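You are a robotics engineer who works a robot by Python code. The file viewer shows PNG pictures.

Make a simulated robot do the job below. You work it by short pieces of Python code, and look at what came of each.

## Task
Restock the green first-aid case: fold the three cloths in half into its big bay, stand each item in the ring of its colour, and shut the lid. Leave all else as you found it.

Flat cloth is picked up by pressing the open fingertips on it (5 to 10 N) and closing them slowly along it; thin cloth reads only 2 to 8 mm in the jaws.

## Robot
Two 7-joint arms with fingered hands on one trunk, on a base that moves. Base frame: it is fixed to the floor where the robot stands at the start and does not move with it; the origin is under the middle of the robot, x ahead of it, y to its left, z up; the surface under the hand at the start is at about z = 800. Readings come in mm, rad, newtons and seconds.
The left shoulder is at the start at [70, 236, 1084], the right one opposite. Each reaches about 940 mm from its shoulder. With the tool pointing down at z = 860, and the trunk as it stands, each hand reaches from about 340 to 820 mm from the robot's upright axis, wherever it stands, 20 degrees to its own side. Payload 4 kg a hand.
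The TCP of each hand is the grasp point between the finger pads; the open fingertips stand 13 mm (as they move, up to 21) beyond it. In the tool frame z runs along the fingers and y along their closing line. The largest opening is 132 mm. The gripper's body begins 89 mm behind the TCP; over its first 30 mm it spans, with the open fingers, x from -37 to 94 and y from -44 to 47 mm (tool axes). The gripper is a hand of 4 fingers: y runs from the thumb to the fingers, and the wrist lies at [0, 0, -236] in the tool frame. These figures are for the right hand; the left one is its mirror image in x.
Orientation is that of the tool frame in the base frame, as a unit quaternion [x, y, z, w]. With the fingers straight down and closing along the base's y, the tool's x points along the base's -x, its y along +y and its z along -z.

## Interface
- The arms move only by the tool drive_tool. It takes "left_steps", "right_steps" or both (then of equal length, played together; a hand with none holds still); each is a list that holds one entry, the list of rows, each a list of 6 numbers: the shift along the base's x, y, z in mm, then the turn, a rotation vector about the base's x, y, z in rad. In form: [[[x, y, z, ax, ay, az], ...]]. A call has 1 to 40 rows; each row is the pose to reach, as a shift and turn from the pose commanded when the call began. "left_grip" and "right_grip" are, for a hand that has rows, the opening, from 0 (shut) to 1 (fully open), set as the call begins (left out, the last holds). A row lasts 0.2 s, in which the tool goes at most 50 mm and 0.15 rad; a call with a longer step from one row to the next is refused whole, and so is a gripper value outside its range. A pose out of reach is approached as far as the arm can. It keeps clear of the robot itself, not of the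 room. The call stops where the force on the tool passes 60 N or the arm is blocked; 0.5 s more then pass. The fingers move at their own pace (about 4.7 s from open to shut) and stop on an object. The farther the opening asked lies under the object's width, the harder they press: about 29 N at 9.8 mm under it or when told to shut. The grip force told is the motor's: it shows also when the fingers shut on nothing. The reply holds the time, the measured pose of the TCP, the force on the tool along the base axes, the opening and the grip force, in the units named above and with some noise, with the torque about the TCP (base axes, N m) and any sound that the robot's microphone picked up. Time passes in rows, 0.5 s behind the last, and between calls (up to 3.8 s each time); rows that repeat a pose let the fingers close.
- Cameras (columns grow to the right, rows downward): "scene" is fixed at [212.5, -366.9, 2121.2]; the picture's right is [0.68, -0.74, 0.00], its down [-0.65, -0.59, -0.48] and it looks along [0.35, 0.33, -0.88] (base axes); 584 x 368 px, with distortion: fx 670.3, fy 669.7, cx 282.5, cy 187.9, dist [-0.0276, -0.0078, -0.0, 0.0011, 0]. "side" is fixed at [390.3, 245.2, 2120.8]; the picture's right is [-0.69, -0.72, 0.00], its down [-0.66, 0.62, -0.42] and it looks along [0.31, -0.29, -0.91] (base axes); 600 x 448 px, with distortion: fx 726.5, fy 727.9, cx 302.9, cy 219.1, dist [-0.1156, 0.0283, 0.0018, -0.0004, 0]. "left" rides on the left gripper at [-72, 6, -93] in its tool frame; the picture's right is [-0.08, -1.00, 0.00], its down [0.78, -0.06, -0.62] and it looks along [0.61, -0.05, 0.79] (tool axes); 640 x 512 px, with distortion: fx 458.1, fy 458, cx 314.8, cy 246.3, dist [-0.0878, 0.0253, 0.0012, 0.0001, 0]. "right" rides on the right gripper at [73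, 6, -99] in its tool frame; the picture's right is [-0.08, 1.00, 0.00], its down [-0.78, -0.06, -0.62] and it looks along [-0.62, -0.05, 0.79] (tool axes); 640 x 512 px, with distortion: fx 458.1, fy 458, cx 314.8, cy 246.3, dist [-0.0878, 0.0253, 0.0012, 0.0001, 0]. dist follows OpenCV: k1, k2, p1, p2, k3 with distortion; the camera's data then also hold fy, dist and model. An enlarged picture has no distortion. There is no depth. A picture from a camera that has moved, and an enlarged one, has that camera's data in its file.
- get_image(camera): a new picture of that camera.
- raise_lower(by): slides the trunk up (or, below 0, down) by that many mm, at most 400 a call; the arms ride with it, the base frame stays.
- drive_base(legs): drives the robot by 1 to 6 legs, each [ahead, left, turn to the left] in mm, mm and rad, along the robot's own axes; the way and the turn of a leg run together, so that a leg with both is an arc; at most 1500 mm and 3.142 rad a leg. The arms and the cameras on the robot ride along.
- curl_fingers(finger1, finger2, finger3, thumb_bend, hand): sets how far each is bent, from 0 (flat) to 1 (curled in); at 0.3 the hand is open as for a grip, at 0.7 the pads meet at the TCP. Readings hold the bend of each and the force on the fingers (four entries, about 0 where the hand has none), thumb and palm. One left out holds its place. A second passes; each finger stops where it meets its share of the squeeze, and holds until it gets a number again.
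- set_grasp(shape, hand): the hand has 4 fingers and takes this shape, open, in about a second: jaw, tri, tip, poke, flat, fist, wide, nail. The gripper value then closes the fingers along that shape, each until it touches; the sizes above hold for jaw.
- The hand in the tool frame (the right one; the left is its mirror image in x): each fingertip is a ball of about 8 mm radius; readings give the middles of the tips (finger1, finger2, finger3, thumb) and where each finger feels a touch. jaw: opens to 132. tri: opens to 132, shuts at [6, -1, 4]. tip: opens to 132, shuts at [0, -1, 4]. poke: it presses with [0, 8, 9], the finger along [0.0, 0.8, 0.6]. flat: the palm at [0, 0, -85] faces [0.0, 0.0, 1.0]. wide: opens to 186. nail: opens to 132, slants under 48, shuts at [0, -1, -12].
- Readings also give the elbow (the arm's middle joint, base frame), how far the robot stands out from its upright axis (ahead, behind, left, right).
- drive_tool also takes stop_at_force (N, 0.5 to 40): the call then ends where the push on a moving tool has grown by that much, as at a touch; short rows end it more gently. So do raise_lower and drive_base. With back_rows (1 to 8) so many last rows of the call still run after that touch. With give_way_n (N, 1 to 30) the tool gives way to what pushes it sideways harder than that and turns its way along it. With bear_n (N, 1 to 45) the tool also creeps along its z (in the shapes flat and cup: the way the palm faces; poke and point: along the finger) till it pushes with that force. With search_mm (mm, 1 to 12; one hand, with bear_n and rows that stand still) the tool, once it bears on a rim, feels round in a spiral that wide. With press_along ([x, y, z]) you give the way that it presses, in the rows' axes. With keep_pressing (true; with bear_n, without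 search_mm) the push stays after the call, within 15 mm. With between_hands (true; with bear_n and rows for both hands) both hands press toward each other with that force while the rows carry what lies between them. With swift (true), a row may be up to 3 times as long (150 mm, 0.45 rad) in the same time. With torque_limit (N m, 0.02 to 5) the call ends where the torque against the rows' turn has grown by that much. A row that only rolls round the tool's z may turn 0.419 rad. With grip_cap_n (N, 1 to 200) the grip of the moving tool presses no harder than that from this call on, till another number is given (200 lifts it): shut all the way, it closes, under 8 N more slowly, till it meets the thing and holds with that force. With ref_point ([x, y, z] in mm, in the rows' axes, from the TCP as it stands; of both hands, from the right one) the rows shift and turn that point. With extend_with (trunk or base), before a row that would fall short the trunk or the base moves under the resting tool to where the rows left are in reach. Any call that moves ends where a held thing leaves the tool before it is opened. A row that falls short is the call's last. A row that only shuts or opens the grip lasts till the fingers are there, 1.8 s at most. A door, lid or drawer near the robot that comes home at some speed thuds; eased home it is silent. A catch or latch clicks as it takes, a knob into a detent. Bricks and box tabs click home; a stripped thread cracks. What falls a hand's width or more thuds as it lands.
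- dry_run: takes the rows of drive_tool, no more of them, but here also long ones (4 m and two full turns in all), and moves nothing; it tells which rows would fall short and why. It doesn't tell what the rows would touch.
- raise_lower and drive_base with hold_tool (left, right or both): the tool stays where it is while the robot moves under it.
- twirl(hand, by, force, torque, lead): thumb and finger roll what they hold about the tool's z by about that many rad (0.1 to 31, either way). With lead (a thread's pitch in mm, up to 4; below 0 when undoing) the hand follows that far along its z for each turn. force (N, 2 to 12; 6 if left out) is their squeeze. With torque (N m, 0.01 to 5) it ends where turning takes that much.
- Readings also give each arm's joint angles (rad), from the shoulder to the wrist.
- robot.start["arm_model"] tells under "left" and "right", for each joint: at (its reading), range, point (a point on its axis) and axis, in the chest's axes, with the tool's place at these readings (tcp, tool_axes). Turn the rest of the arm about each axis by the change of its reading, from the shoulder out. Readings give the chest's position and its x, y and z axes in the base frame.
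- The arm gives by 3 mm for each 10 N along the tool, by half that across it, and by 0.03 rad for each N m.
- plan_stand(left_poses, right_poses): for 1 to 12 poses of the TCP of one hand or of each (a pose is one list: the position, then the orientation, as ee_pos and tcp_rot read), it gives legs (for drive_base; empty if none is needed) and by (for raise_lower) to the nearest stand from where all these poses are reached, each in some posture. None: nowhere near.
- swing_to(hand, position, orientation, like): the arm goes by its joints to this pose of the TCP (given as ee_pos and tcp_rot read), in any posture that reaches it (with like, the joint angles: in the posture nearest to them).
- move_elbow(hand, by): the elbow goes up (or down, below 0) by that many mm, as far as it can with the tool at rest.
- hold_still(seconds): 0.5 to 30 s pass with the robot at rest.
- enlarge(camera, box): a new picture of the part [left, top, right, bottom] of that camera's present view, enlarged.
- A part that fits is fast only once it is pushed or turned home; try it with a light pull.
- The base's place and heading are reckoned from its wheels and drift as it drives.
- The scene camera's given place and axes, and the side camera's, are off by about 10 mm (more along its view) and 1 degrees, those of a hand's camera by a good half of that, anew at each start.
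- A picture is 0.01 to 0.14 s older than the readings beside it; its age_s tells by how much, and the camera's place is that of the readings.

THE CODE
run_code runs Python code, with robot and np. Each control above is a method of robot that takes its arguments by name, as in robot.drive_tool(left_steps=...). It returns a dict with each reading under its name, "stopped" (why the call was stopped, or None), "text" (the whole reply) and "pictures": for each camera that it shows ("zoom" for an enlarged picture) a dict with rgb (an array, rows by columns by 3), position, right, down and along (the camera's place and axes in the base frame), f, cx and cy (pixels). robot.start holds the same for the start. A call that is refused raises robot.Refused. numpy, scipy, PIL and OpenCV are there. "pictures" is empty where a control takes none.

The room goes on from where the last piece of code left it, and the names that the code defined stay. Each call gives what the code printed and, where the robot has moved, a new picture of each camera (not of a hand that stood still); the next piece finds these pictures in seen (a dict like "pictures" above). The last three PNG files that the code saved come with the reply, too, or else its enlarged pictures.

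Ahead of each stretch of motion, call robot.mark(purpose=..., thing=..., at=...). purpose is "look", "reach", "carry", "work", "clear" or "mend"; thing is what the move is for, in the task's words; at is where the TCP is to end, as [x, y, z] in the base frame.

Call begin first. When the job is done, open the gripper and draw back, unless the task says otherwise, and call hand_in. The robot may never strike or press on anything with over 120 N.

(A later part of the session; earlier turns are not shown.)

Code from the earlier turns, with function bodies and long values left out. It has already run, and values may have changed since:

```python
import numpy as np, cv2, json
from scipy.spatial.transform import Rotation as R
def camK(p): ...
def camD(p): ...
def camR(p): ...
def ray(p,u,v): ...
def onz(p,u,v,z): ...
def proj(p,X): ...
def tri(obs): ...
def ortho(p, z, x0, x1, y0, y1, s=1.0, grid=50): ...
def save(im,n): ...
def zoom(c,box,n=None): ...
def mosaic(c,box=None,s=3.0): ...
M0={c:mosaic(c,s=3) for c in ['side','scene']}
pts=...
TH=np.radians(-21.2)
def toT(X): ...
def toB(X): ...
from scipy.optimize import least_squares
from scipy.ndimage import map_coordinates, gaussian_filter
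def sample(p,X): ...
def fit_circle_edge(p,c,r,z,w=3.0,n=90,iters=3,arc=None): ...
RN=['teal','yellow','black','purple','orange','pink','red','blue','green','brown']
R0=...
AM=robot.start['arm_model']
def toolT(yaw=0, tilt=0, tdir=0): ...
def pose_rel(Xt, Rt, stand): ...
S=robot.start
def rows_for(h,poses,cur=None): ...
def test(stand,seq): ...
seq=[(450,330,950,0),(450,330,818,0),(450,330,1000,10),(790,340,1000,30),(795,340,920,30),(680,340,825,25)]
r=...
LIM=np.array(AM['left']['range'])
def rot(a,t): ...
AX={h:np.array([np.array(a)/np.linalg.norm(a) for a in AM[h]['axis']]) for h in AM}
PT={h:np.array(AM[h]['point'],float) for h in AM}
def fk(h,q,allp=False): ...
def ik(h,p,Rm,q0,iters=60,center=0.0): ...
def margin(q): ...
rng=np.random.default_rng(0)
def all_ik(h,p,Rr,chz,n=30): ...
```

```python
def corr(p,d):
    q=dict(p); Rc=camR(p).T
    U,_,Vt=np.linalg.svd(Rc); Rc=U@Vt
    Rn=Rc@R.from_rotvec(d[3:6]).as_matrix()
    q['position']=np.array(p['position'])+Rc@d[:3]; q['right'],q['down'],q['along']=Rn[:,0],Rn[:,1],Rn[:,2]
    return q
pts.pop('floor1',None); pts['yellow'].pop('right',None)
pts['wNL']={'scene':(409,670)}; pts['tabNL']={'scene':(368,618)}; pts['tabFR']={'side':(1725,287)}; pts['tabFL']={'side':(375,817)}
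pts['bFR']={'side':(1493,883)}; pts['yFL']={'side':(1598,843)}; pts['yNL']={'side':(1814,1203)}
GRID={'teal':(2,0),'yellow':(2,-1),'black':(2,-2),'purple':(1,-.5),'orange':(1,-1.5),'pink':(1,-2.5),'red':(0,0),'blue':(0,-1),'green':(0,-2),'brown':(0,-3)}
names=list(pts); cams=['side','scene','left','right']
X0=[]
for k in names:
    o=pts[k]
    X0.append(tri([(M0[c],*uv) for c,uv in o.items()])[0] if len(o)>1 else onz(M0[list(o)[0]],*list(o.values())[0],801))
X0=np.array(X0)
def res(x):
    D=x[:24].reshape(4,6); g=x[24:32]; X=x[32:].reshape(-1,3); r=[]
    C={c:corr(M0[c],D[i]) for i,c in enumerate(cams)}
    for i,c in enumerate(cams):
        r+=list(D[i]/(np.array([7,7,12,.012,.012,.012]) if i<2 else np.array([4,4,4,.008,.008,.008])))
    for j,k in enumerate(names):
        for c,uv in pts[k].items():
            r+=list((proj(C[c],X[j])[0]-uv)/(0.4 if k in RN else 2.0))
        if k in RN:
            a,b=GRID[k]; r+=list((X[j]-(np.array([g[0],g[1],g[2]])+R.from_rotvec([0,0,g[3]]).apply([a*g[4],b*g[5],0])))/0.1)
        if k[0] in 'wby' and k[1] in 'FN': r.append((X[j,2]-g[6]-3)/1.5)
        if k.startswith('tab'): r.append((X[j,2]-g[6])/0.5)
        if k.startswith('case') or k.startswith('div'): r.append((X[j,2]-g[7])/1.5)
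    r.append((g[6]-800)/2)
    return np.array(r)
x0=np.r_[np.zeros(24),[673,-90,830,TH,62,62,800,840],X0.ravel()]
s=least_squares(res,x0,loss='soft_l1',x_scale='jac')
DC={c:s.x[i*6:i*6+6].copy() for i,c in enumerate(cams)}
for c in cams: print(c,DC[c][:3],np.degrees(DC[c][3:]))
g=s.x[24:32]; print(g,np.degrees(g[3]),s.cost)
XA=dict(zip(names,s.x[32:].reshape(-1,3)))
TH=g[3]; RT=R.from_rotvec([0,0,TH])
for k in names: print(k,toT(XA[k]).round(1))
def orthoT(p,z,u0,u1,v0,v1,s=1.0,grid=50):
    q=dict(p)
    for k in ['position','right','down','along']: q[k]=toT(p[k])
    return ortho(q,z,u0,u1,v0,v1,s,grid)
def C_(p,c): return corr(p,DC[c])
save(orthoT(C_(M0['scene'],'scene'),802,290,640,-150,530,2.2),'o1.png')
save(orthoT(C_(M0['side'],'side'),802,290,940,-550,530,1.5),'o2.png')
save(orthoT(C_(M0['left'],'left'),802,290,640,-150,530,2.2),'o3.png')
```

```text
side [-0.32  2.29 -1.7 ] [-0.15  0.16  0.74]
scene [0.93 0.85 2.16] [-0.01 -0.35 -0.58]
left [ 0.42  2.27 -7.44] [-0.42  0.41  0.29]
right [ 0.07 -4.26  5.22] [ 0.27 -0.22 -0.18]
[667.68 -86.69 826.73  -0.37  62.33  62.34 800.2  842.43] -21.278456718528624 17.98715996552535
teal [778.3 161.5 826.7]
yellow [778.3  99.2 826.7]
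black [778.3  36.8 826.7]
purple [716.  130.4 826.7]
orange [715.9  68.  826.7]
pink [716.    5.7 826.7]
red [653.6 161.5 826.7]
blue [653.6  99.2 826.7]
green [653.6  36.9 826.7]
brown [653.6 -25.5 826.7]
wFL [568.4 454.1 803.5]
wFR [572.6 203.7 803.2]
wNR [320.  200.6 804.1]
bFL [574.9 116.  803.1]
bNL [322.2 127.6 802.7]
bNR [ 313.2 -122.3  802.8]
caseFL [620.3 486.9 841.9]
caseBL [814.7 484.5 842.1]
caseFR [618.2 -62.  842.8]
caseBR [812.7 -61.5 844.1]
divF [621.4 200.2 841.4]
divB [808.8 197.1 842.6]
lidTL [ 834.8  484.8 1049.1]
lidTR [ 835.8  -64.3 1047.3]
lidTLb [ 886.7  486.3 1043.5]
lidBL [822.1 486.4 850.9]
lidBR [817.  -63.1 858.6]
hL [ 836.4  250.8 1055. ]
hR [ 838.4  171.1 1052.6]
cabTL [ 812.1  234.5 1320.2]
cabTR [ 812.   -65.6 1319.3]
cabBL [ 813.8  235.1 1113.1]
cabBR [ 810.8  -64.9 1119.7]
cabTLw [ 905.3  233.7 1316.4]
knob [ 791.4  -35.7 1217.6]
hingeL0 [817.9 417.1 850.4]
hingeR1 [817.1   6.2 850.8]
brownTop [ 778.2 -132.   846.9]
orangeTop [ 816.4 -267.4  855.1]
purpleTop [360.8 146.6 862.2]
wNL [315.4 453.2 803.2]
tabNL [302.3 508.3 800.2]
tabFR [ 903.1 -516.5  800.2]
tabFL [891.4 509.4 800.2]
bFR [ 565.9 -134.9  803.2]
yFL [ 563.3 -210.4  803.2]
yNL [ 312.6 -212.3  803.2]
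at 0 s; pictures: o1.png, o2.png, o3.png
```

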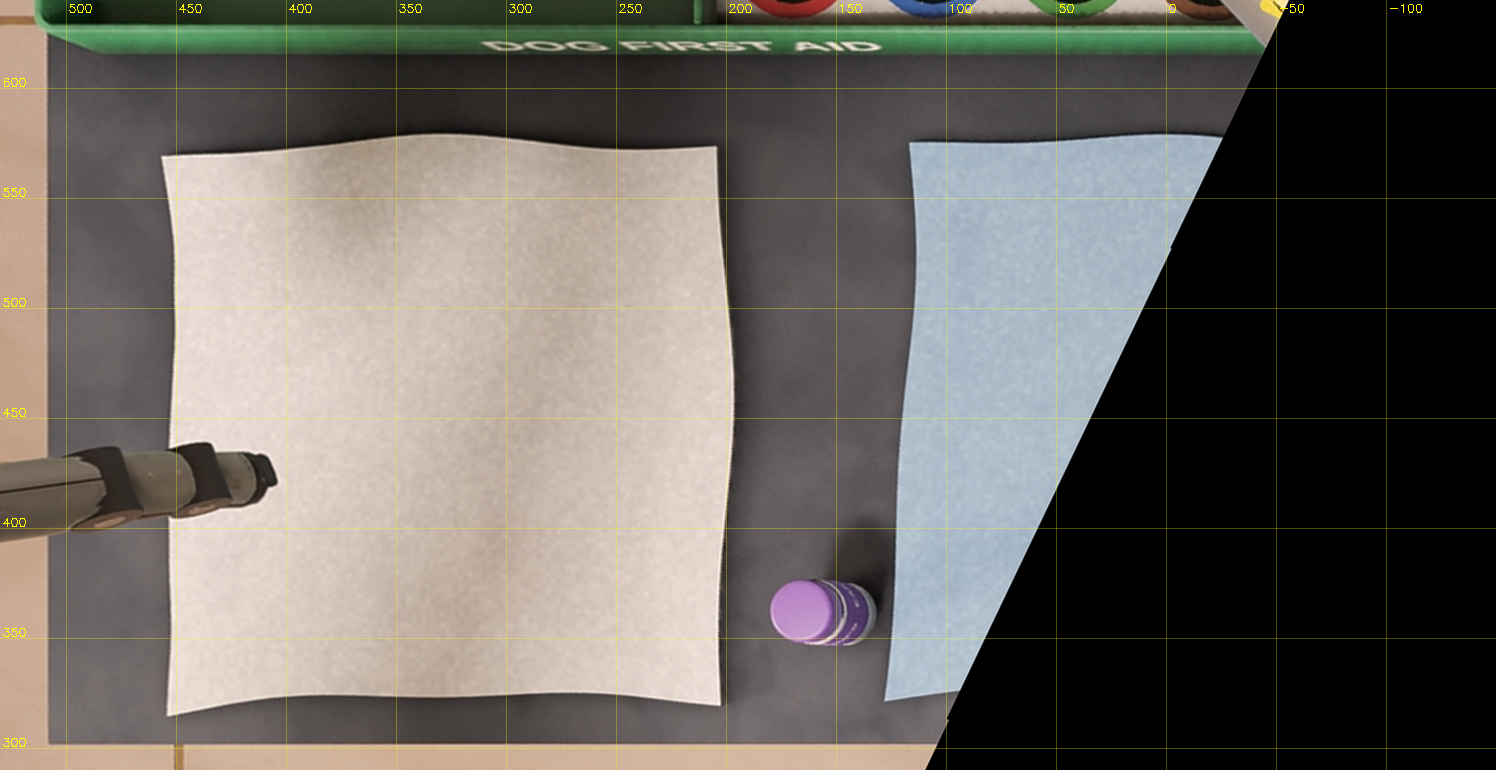

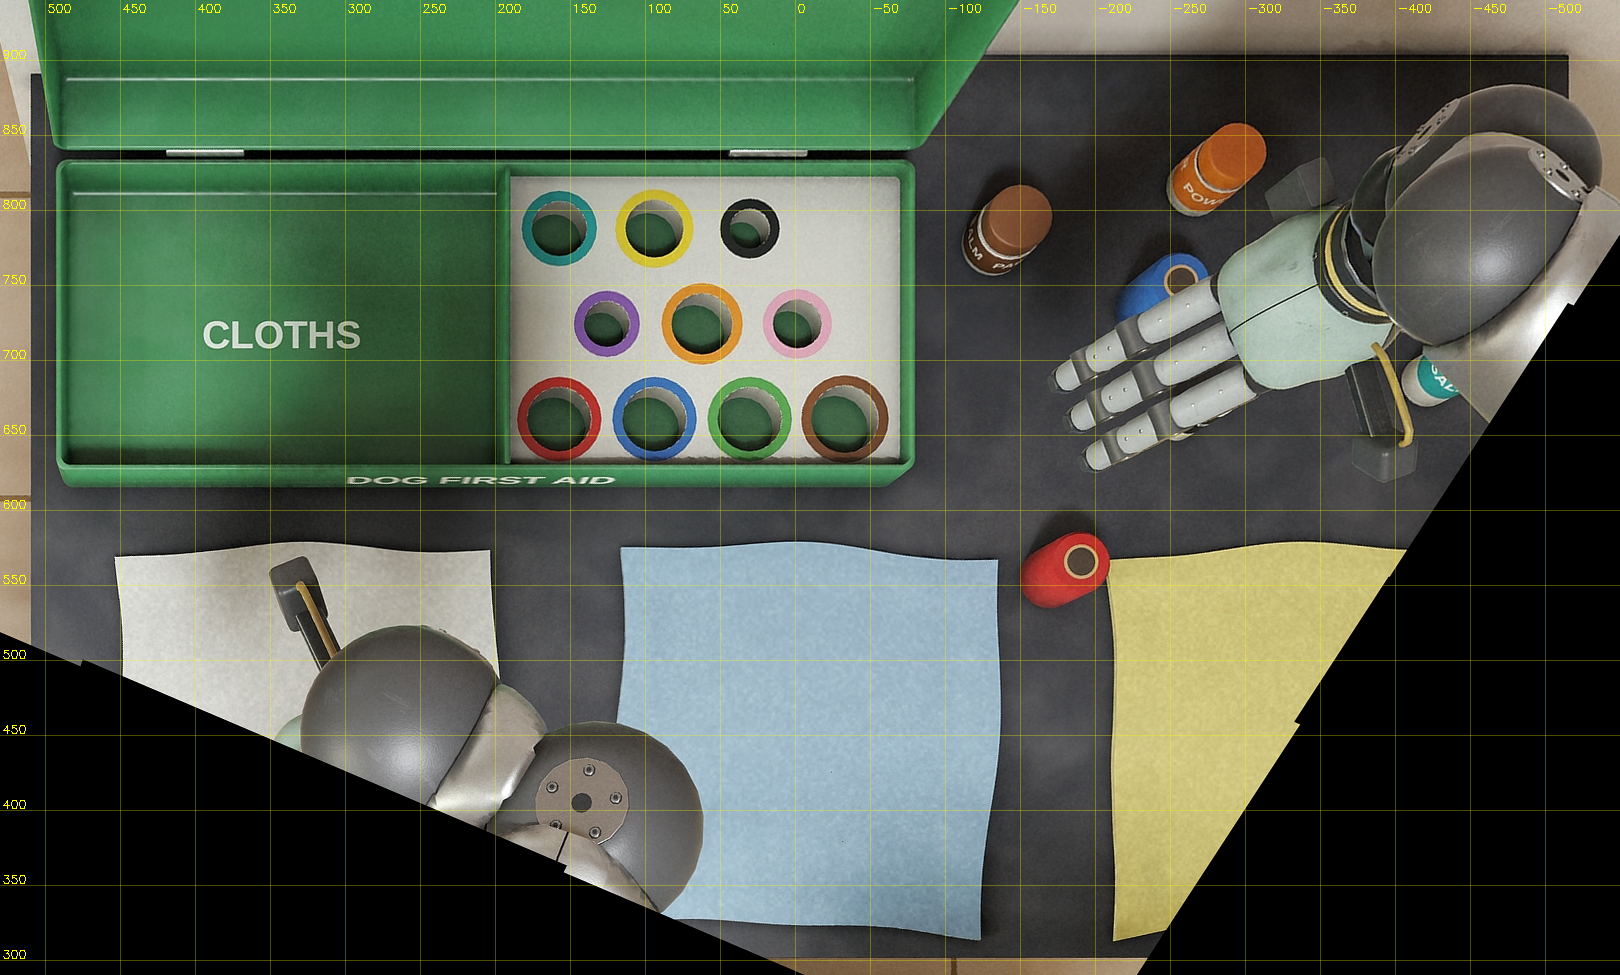

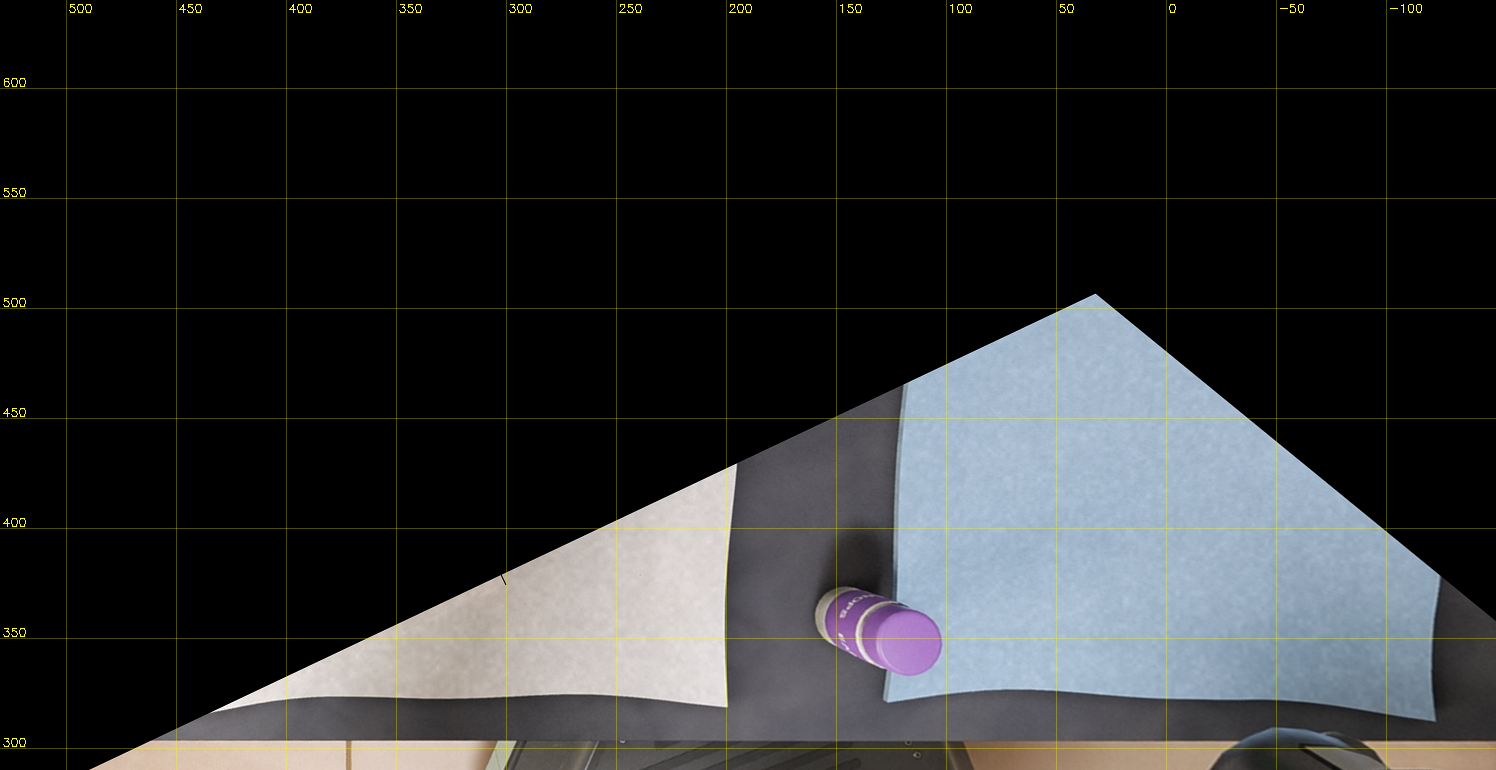

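```python
from scipy.spatial.transform import Slerp
LOG=[]
def upd(r):
    global S
    if 'left_ee_pos' in r or 'right_ee_pos' in r:
        S={**S,**{k:v for k,v in r.items() if k!='pictures'}}
    LOG.append({k:v for k,v in r.items() if k!='pictures'})
    return r
def poseT(h):
    return toT(S[h+'_ee_pos']), RT.inv()*R.from_quat(S[h+'_tcp_rot'])
def show(hs=('left','right')):
    print('t',S['clock'],'stopped:',S.get('stopped'),'base',S['robot x, y, heading'],'chest z',S['chest position'][2])
    for h in hs:
        p,Rr=poseT(h); m=Rr.as_matrix()
        print(h,'uvz',p.round(1),'z',m[:,2].round(3),'y',m[:,1].round(3),'F',toT(S[h+'_contact_force']).round(1),'w',S[h+'_grip_width'],'g',S[h+'_grasp_force'],'ff',S[h+'_finger forces'])
        print('    q',np.array(S[h+'_joint angles']),'tips',S[h+'_fingertips'])
def leg_to(u,v,hd):
    x,y,a=S['robot x, y, heading']; tgt=toB([u,v,0])[:2]; dth=np.radians(hd)+TH-a
    d=np.array([[np.cos(a),np.sin(a)],[-np.sin(a),np.cos(a)]])@(tgt-[x,y])
    V=np.eye(2) if abs(dth)<1e-6 else np.array([[np.sin(dth),-(1-np.cos(dth))],[1-np.cos(dth),np.sin(dth)]])/dth
    l=np.linalg.solve(V,d); return [float(l[0]),float(l[1]),float(dth)]
def path(wps,step=40,astep=0.12,rnd=30,ease=2):
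    # wps: dict hand -> list of (pos,Rot) in the table frame, first = start. Returns dict hand -> poses per row
    hs=list(wps); n=len(wps[hs[0]])
    seg=[max(max(np.linalg.norm(np.array(wps[h][i+1][0],float)-wps[h][i][0])/step,(wps[h][i+1][1]*wps[h][i][1].inv()).magnitude()/astep) for h in hs)+1e-6 for i in range(n-1)]
    s=np.r_[0,np.cumsum(seg)]; L=s[-1]
    N=max(1,int(np.ceil(L+(ease if L>1 else 0)*min(1,L/4))))
    t=np.arange(1,N+1)/N; ta=min(0.5,max(1e-3,(N-L)/N)); vmax=1/(1-ta)
    f=np.where(t<ta,vmax*t**2/(2*ta),np.where(t>1-ta,1-vmax*(1-t)**2/(2*ta),vmax*(t-ta/2)))*L
    out={}
    for h in hs:
        Pp=np.array([w[0] for w in wps[h]],float); sl=Slerp(s,R.concatenate([w[1] for w in wps[h]])); o=[]
        for x in f:
            w=min(rnd/step,x,L-x); xs=np.clip(x+np.linspace(-w,w,9),0,L)
            o.append((np.array([np.interp(xs,s,Pp[:,k]).mean() for k in range(3)]),sl(xs).mean()))
        out[h]=o
    return out
def mkrows(h,poses,start=None):
    p0,R0_=start or poseT(h)
    return [[[float(a) for a in np.r_[toB(p-p0),toB((Rr*R0_.inv()).as_rotvec())]] for p,Rr in poses]]
def go(left=None,right=None,step=40,astep=0.12,rnd=30,ease=2,hold=0,dry=False,**kw):
    wps={h:[poseT(h)]+[(np.array(p,float),Rr) for p,Rr in w] for h,w in (('left',left),('right',right)) if w}
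    pp=path(wps,step,astep,rnd,ease)
    args={h+'_steps':mkrows(h,pp[h]+[pp[h][-1]]*hold) for h in pp}
    if dry:
        r=robot.dry_run(**args); print(len(pp[list(pp)[0]]),'rows;',r['text'].split('\n')[0:2]); return r
    r=upd(robot.drive_tool(**args,**kw))
    if r['stopped']: print('STOPPED',r['stopped'])
    for l in r['text'].split('\n'):
        if any(w in l.lower() for w in ['sound','short','heard','thud','click']): print('!!',l)
    return r
def mark(purpose,thing,at): robot.mark(purpose=purpose,thing=thing,at=[float(a) for a in toB(at)])
leg=leg_to(0,200,0); print(leg)
mark('reach','white cloth',[446,418,930])
r=upd(robot.drive_base(legs=[leg])); print(r['text']); show()
x,y,a=S['robot x, y, heading']; print(toT([x,y,0]),np.degrees(a-TH))
```

```text
[35.59399190973881, 195.59424861261624, -0.37037912948143276]
clock: 2.2
left_ee_pos: [555.2, 162.2, 1158.0]
left_tcp_rot: [0.189, 0.982, 0.001, -0.002]
left_contact_force: [-0.2, 0.1, 0.4]
left_moment: [-0.03, -0.02, -0.01]
left_grip_width: 131.8
left_grasp_force: 0.1
left_shape: jaw
left_bend: [0.3, 0.3, 0.3, 0.3]
left_finger forces: [0.0, 0.0, 0.1, 0.1, 0.1, 0.1]
left_fingertips: [[-23.6, 73.6, 5.2], [0.2, 73.7, 4.7], [22.6, 73.7, 4.3], [-0.5, -76.1, 3.4]]
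left_joint angles: [2.875, 0.213, -2.386, 1.58, -1.4, 1.23, -2.25]
left_elbow: [347.9, 389.1, 1409.1]
right_ee_pos: [424.5, -348.7, 1048.1]
right_tcp_rot: [0.187, 0.982, 0.002, 0.001]
right_contact_force: [-0.3, -0.3, 0.1]
right_moment: [0.05, -0.05, 0.0]
right_grip_width: 131.8
right_grasp_force: 0.1
right_shape: jaw
right_bend: [0.3, 0.3, 0.3, 0.3]
right_finger forces: [0.0, 0.0, 0.0, 0.0, 0.0, 0.0]
right_fingertips: [[23.2, 74.4, 4.7], [0.0, 73.7, 4.9], [-22.9, 73.5, 6.0], [0.2, -75.3, 3.8]]
right_joint angles: [-0.452, 2.548, 0.543, 1.532, -1.433, 0.848, 0.527]
right_elbow: [129.9, -281.9, 1339.0]
trunk travel left (down, up): [-563.0, 377.0]
robot x, y, heading: [69.8, 192.1, -0.368]
stands out: [580.0, 290.0, 370.0, 500.0]
chest position: [75.6, 185.8, 1083.4]
chest axes: [[0.9312, -0.3646, -0.003], [0.3646, 0.9312, 0.0007], [0.0025, -0.0017, 1.0]]
t 2.2 stopped: None base [69.8, 192.1, -0.368] chest z 1083.4
left uvz [ 458.5  352.6 1158. ] z [-0.  0. -1.] y [0.01 1.   0.  ] F [-0.2  0.   0.4] w 131.8 g 0.1 ff [0.0, 0.0, 0.1, 0.1, 0.1, 0.1]
    q [ 2.88  0.21 -2.39  1.58 -1.4   1.23 -2.25] tips [[-23.6, 73.6, 5.2], [0.2, 73.7, 4.7], [22.6, 73.7, 4.3], [-0.5, -76.1, 3.4]]
right uvz [ 522.1 -170.9 1048.1] z [ 0.  0. -1.] y [0.01 1.   0.  ] F [-0.2 -0.4  0.1] w 131.8 g 0.1 ff [0.0, 0.0, 0.0, 0.0, 0.0, 0.0]
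    q [-0.45  2.55  0.54  1.53 -1.43  0.85  0.53] tips [[23.2, 74.4, 4.7], [0.0, 73.7, 4.9], [-22.9, 73.5, 6.0], [0.2, -75.3, 3.8]]
[ -4.67 204.33   0.  ] 0.19360985771432782
at 2 s; pictures: scene, right, left, side
```

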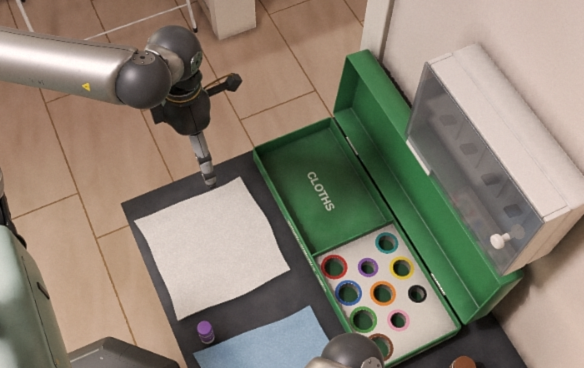

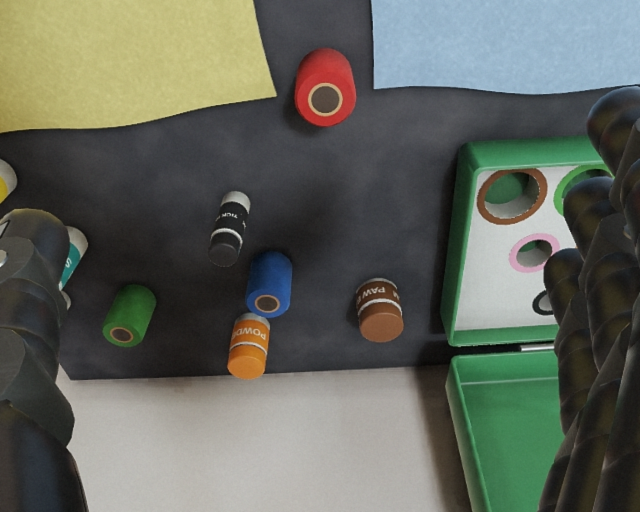

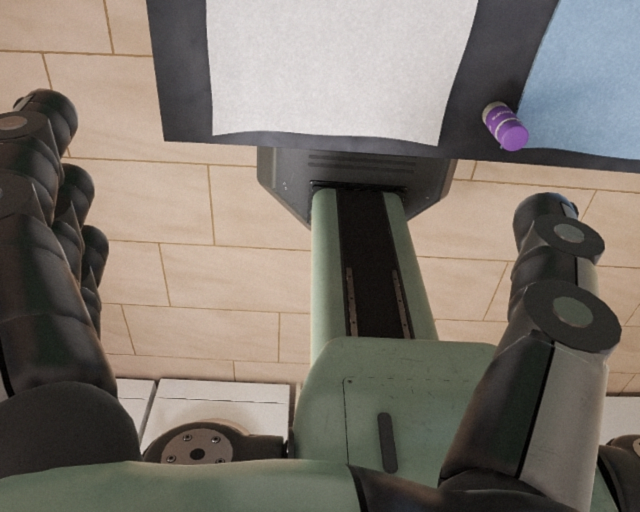

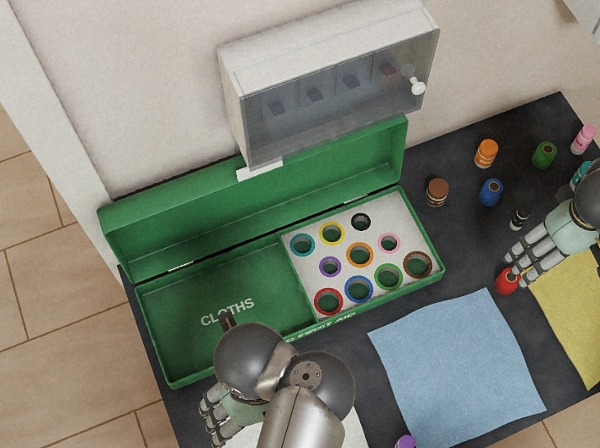

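```python
M1={'right':mosaic('right',s=2),'left':mosaic('left',s=2),'side':mosaic('side',[400,90,600,320],s=4)}
S1=dict(S)
save(M1['right']['rgb'],'a.png'); save(M1['side']['rgb'],'b.png')
save(orthoT(C_(M1['left'],'left'),803,290,640,-150,530,2.0),'c.png')
V90=toolT(90)
r=go(left=[([446,418,915],V90)],dry=True)
r=go(left=[([446,418,915],V90),([446,418,815],V90),([446,418,980],V90),([790,432,1000],toolT(90,30)),([790,432,920],toolT(90,30)),([675,432,825],toolT(90,20))],step=150,astep=.4,dry=True)
for tg,t in (([446,236,915],0),([790,248,1000],30),([790,248,920],30),([675,248,825],20),([446,-100,815],0)):
    p,Rr=pose_rel(tg,toolT(90,t),(-5,204,0)); q,e=ik('right',p-[3,0,1083],Rr.as_matrix(),[2.2,0.1,-2.1,1.8,-0.9,0.5,0.2],center=.5); print(tg,q,round(e,4),round(margin(q),2),fk('right',q,True)[2][3]+[0,204,1083])
```

```text
16 rows; ['every row is in reach', 'left fingertips at the last pose, as now bent (base frame): [[506.0, 277.0, 910.0], [497.0, 255.0, 910.0], [489.0, 234.0, 911.0], [637.0, 201.0, 911.0]]']
12 rows; ['every row is in reach', 'left fingertips at the last pose, as now bent (base frame): [[730.0, 205.0, 795.0], [722.0, 183.0, 795.0], [713.0, 162.0, 795.0], [853.0, 132.0, 848.0]]']
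[446, 236, 915] [ 2.33  0.07 -2.03  1.8  -1.    0.65  0.18] 0.0 0.47 [ 327.61  -25.2  1315.07]
[790, 248, 1000] [ 2.01 -0.4  -2.57  0.41 -0.88  0.86 -0.37] 0.1072 0.0 [ 361.19  120.85 1193.05]
[790, 248, 920] [ 1.9  -0.35 -2.39  0.49 -0.99  0.53 -0.49] 0.0 0.05 [ 375.47  109.55 1165.22]
[675, 248, 825] [ 1.9  -0.1  -2.08  1.12 -1.1   0.2  -0.3 ] 0.0 0.3 [ 395.82   30.48 1181.65]
[446, -100, 815] [ 2.21  0.95 -2.26  2.1  -1.27  0.24 -0.51] 0.0 0.2 [ 256.21 -298.71 1201.58]
at 2 s; pictures: scene, side, a.png, b.png, c.png
```

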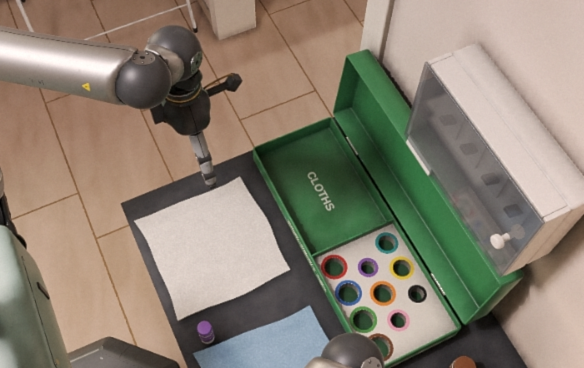

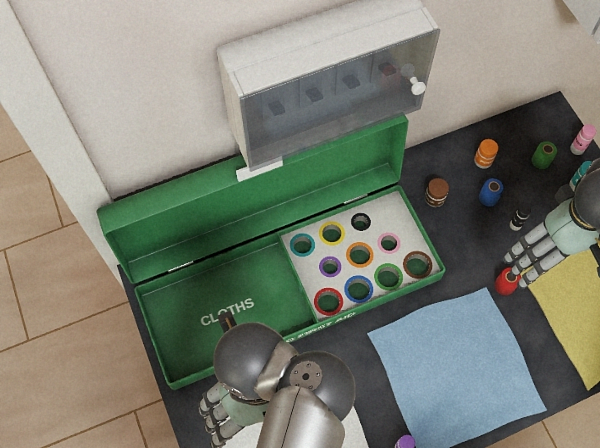

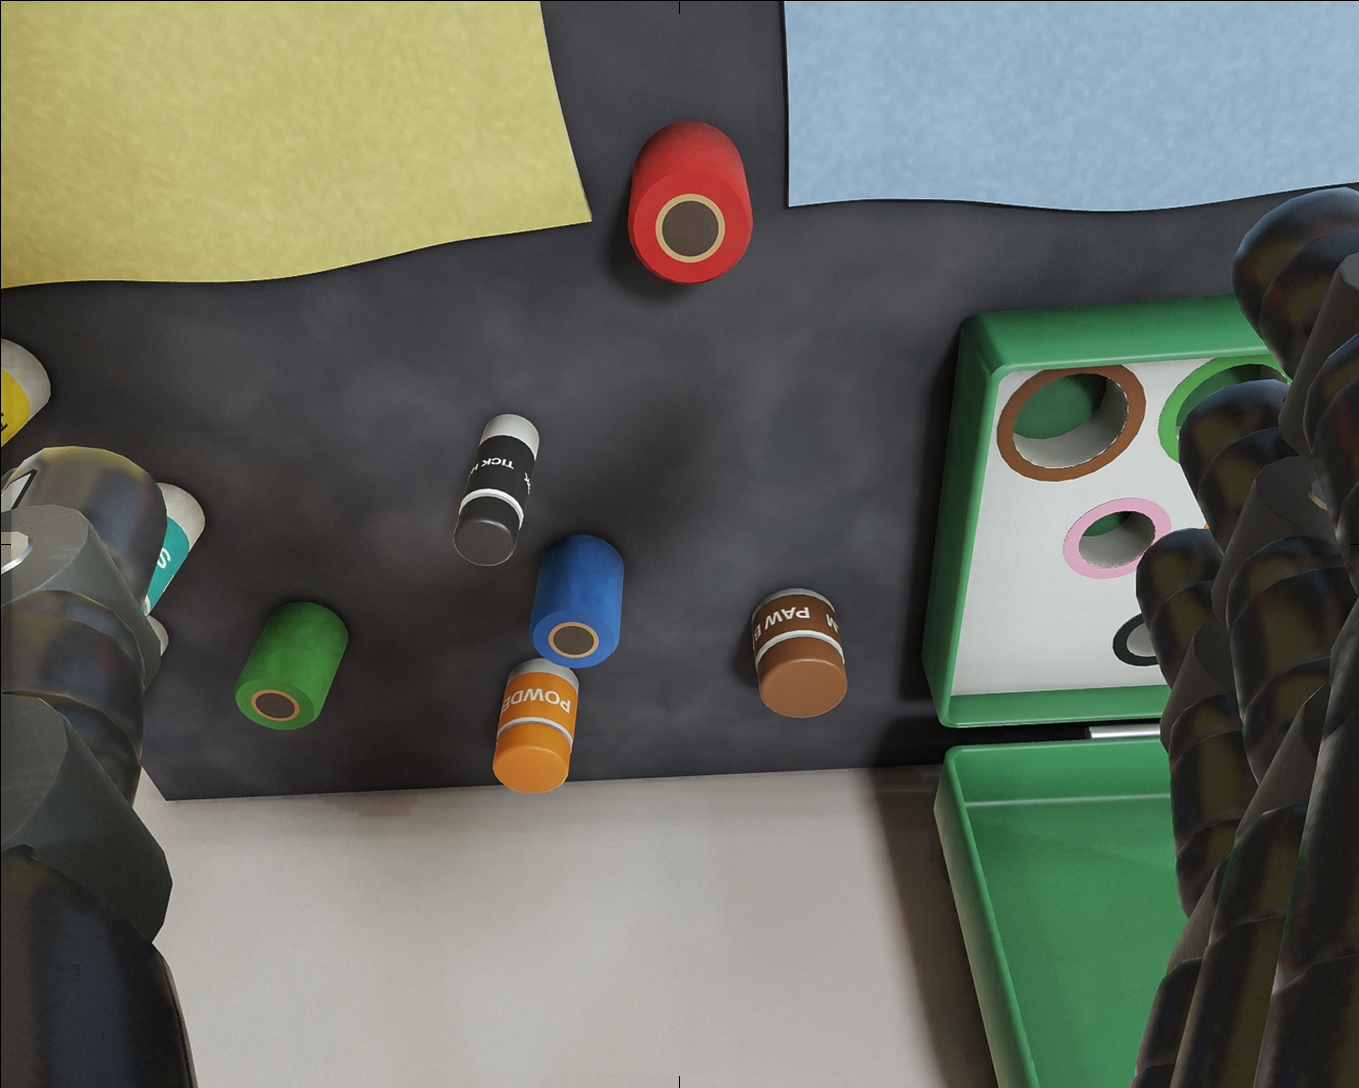

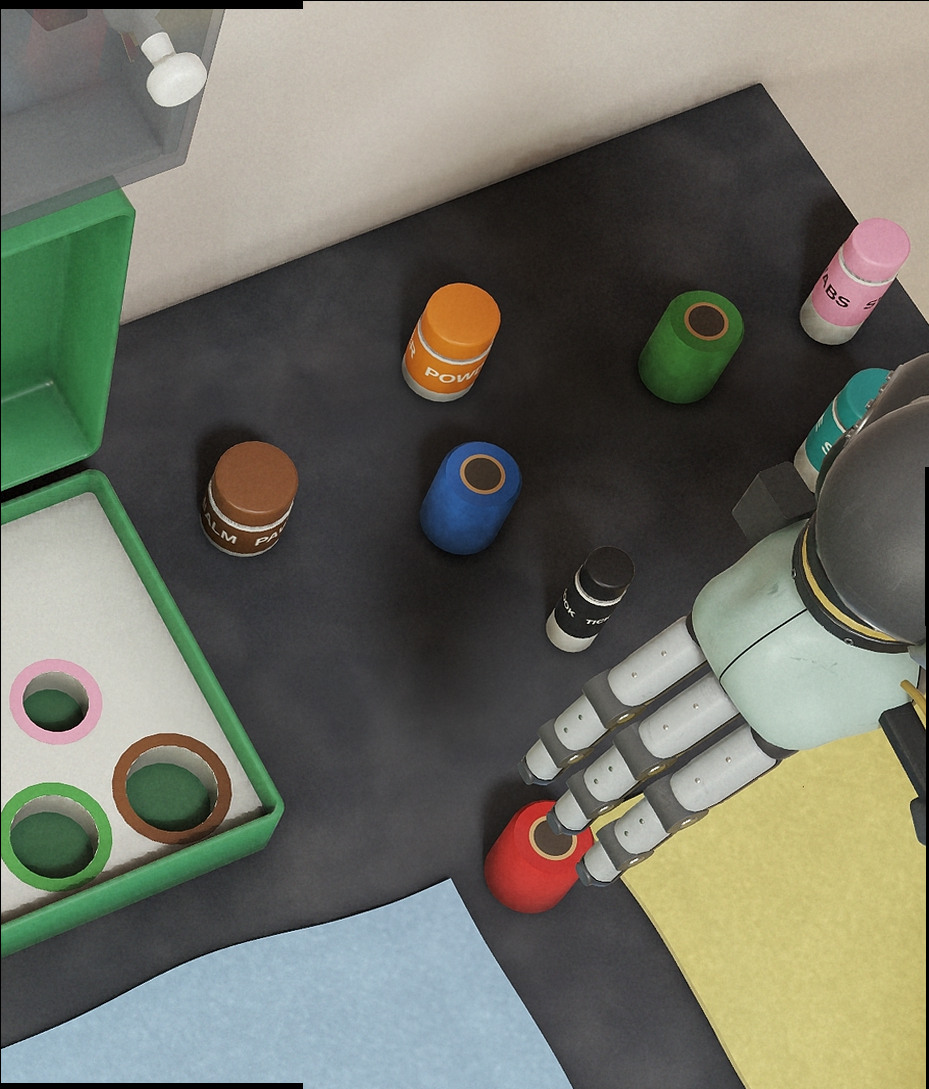

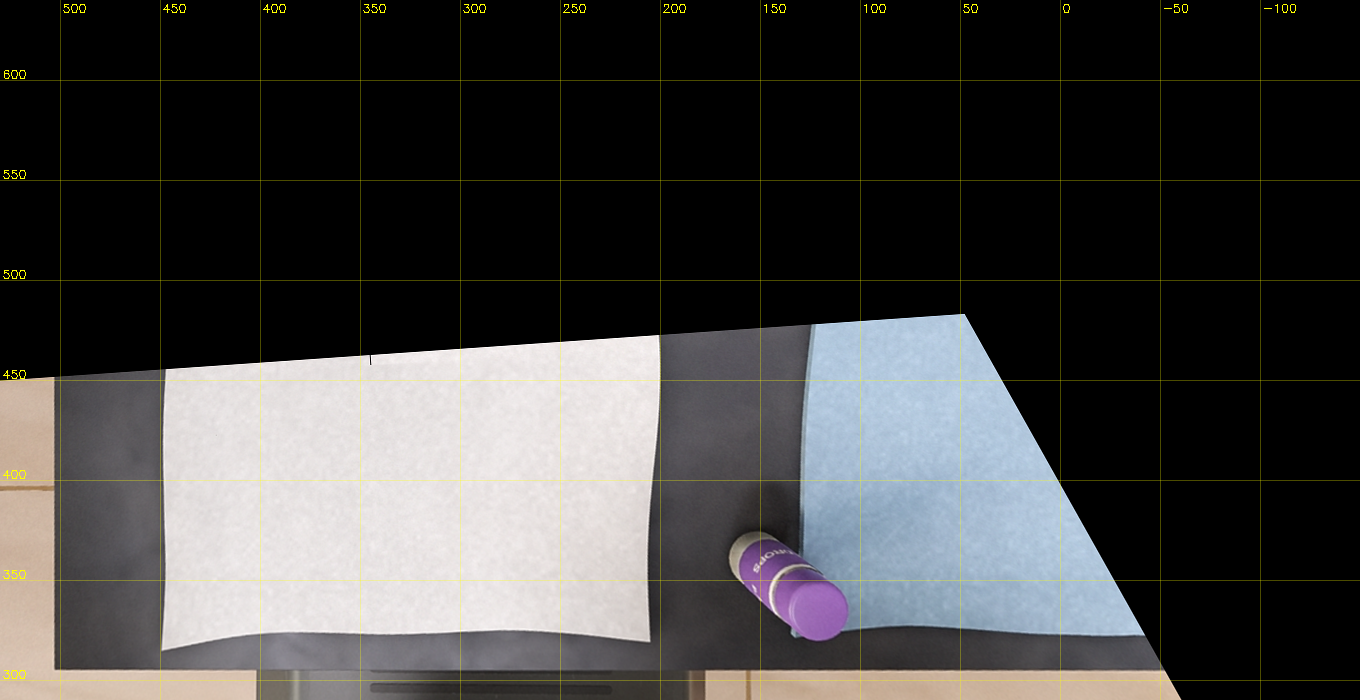

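```python
def swing(h,p,Rr,like=None):
    kw={} if like is None else {'like':[float(a) for a in like]}
    r=upd(robot.swing_to(hand=h,position=[float(a) for a in toB(p)],orientation=[float(a) for a in (RT*Rr).as_quat()],**kw))
    if r['stopped']: print('STOPPED',r['stopped'])
    return r
def standT():
    x,y,a=S['robot x, y, heading']; t=toT([x,y,0]); return (t[0],t[1],np.degrees(a-TH))
def ikT(h,p,Rr,q0,stand=None,center=.5):
    pp,RR=pose_rel(p,Rr,stand or standT()); return ik(h,pp-[3,0,S['chest position'][2]],RR.as_matrix(),q0,center=center)
tg=[490,40,1030]
q,e=ikT('right',tg,V90,[2.4,0.4,-2.2,1.8,-1.0,0.7,0.2]); print(q,e)
mark('reach','white cloth',[446,236,915])
r=swing('right',tg,V90,q); show()
```

```text
[ 2.61  0.41 -2.27  1.78 -1.22  0.86 -0.38] 9.801655007263494e-09
t 10.0 stopped: None base [69.9, 192.1, -0.368] chest z 1083.5
left uvz [ 458.4  353.1 1157.9] z [-0.  0. -1.] y [0.01 1.   0.  ] F [-0.1  0.1  0.1] w 131.8 g 0.0 ff [0.1, 0.1, 0.0, 0.1, 0.0, 0.0]
    q [ 2.87  0.21 -2.38  1.58 -1.41  1.23 -2.25] tips [[-23.6, 73.6, 5.2], [0.2, 73.7, 4.7], [22.6, 73.7, 4.3], [-0.5, -76.1, 3.4]]
right uvz [ 489.7   40.1 1030.7] z [ 0.  0. -1.] y [-1.  0. -0.] F [-0.1 -0.1  0.2] w 131.8 g 0.1 ff [0.0, 0.0, 0.0, 0.1, 0.0, 0.0]
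    q [ 2.61  0.42 -2.23  1.8  -1.24  0.85 -0.36] tips [[23.2, 74.4, 4.7], [0.0, 73.7, 4.9], [-22.9, 73.5, 6.0], [0.2, -75.3, 3.8]]
at 10 s; pictures: scene, right, side
```

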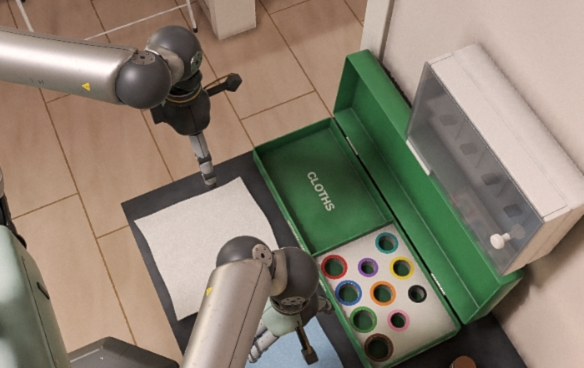

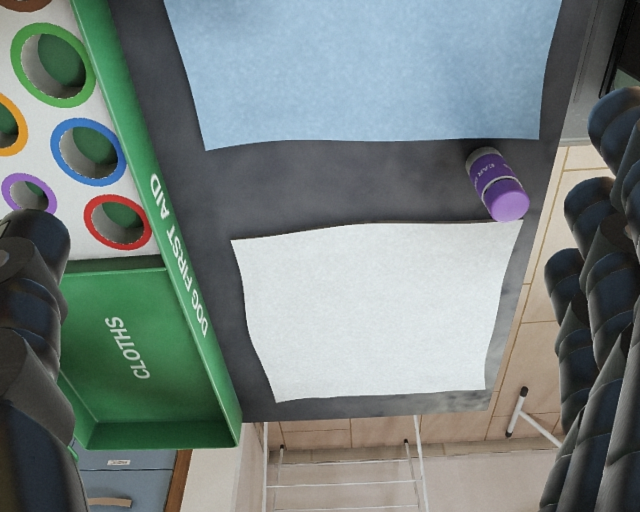

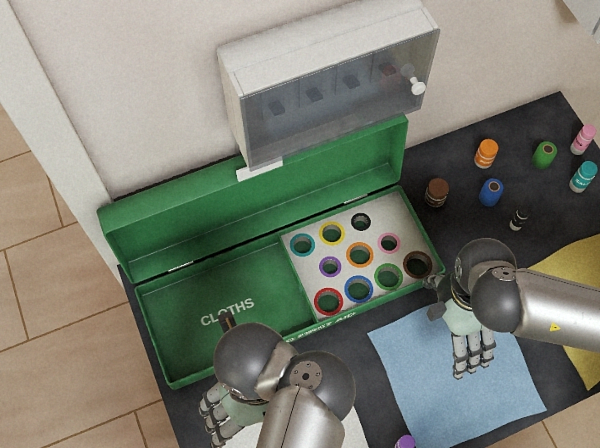

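```python
M2={'right':mosaic('right',s=2),'side':mosaic('side',[400,90,600,320],s=4)}; S2=dict(S)
go(left=[([446,418,905],V90)],right=[([446,236,905],V90)],dry=True)
mark('reach','white cloth',[446,236,905])
r=go(left=[([446,418,905],V90)],right=[([446,236,905],V90)],left_grip=46/132,right_grip=46/132); show()
M3={'right':mosaic('right',s=2),'left':mosaic('left',s=2)}; S3=dict(S)
save(M2['right']['rgb'],'a.png');save(M3['right']['rgb'],'b.png');save(M3['left']['rgb'],'c.png')
```

```text
16 rows; ['every row is in reach', 'left fingertips at the last pose, as now bent (base frame): [[506.0, 276.0, 901.0], [497.0, 255.0, 901.0], [489.0, 234.0, 901.0], [637.0, 201.0, 901.0]]']
t 14.4 stopped: None base [69.9, 192.1, -0.368] chest z 1082.4
left uvz [445.3 417.9 906.2] z [-0. -0. -1.] y [-1.  0.  0.] F [ 0.  -0.1  0.2] w 44.9 g 0.0 ff [0.0, 0.0, 0.1, 0.1, 0.0, 0.0]
    q [ 2.42  0.72 -2.19  2.14 -1.23  0.51 -0.26] tips [[-22.9, 30.6, 5.5], [0.2, 31.8, 4.5], [22.9, 30.9, 4.7], [-0.1, -32.8, 4.3]]
right uvz [446.3 235.9 905. ] z [-0. -0. -1.] y [-1. -0.  0.] F [ 0.2 -0.2  0.2] w 46.4 g 0.0 ff [0.1, 0.1, 0.0, 0.0, 0.0, 0.1]
    q [ 2.29  0.07 -1.97  1.82 -1.06  0.61  0.18] tips [[22.8, 31.0, 5.0], [0.1, 30.9, 4.3], [-23.1, 31.1, 5.2], [0.3, -33.0, 4.7]]
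at 14 s; pictures: scene, right, left, side, a.png, b.png, c.png
```

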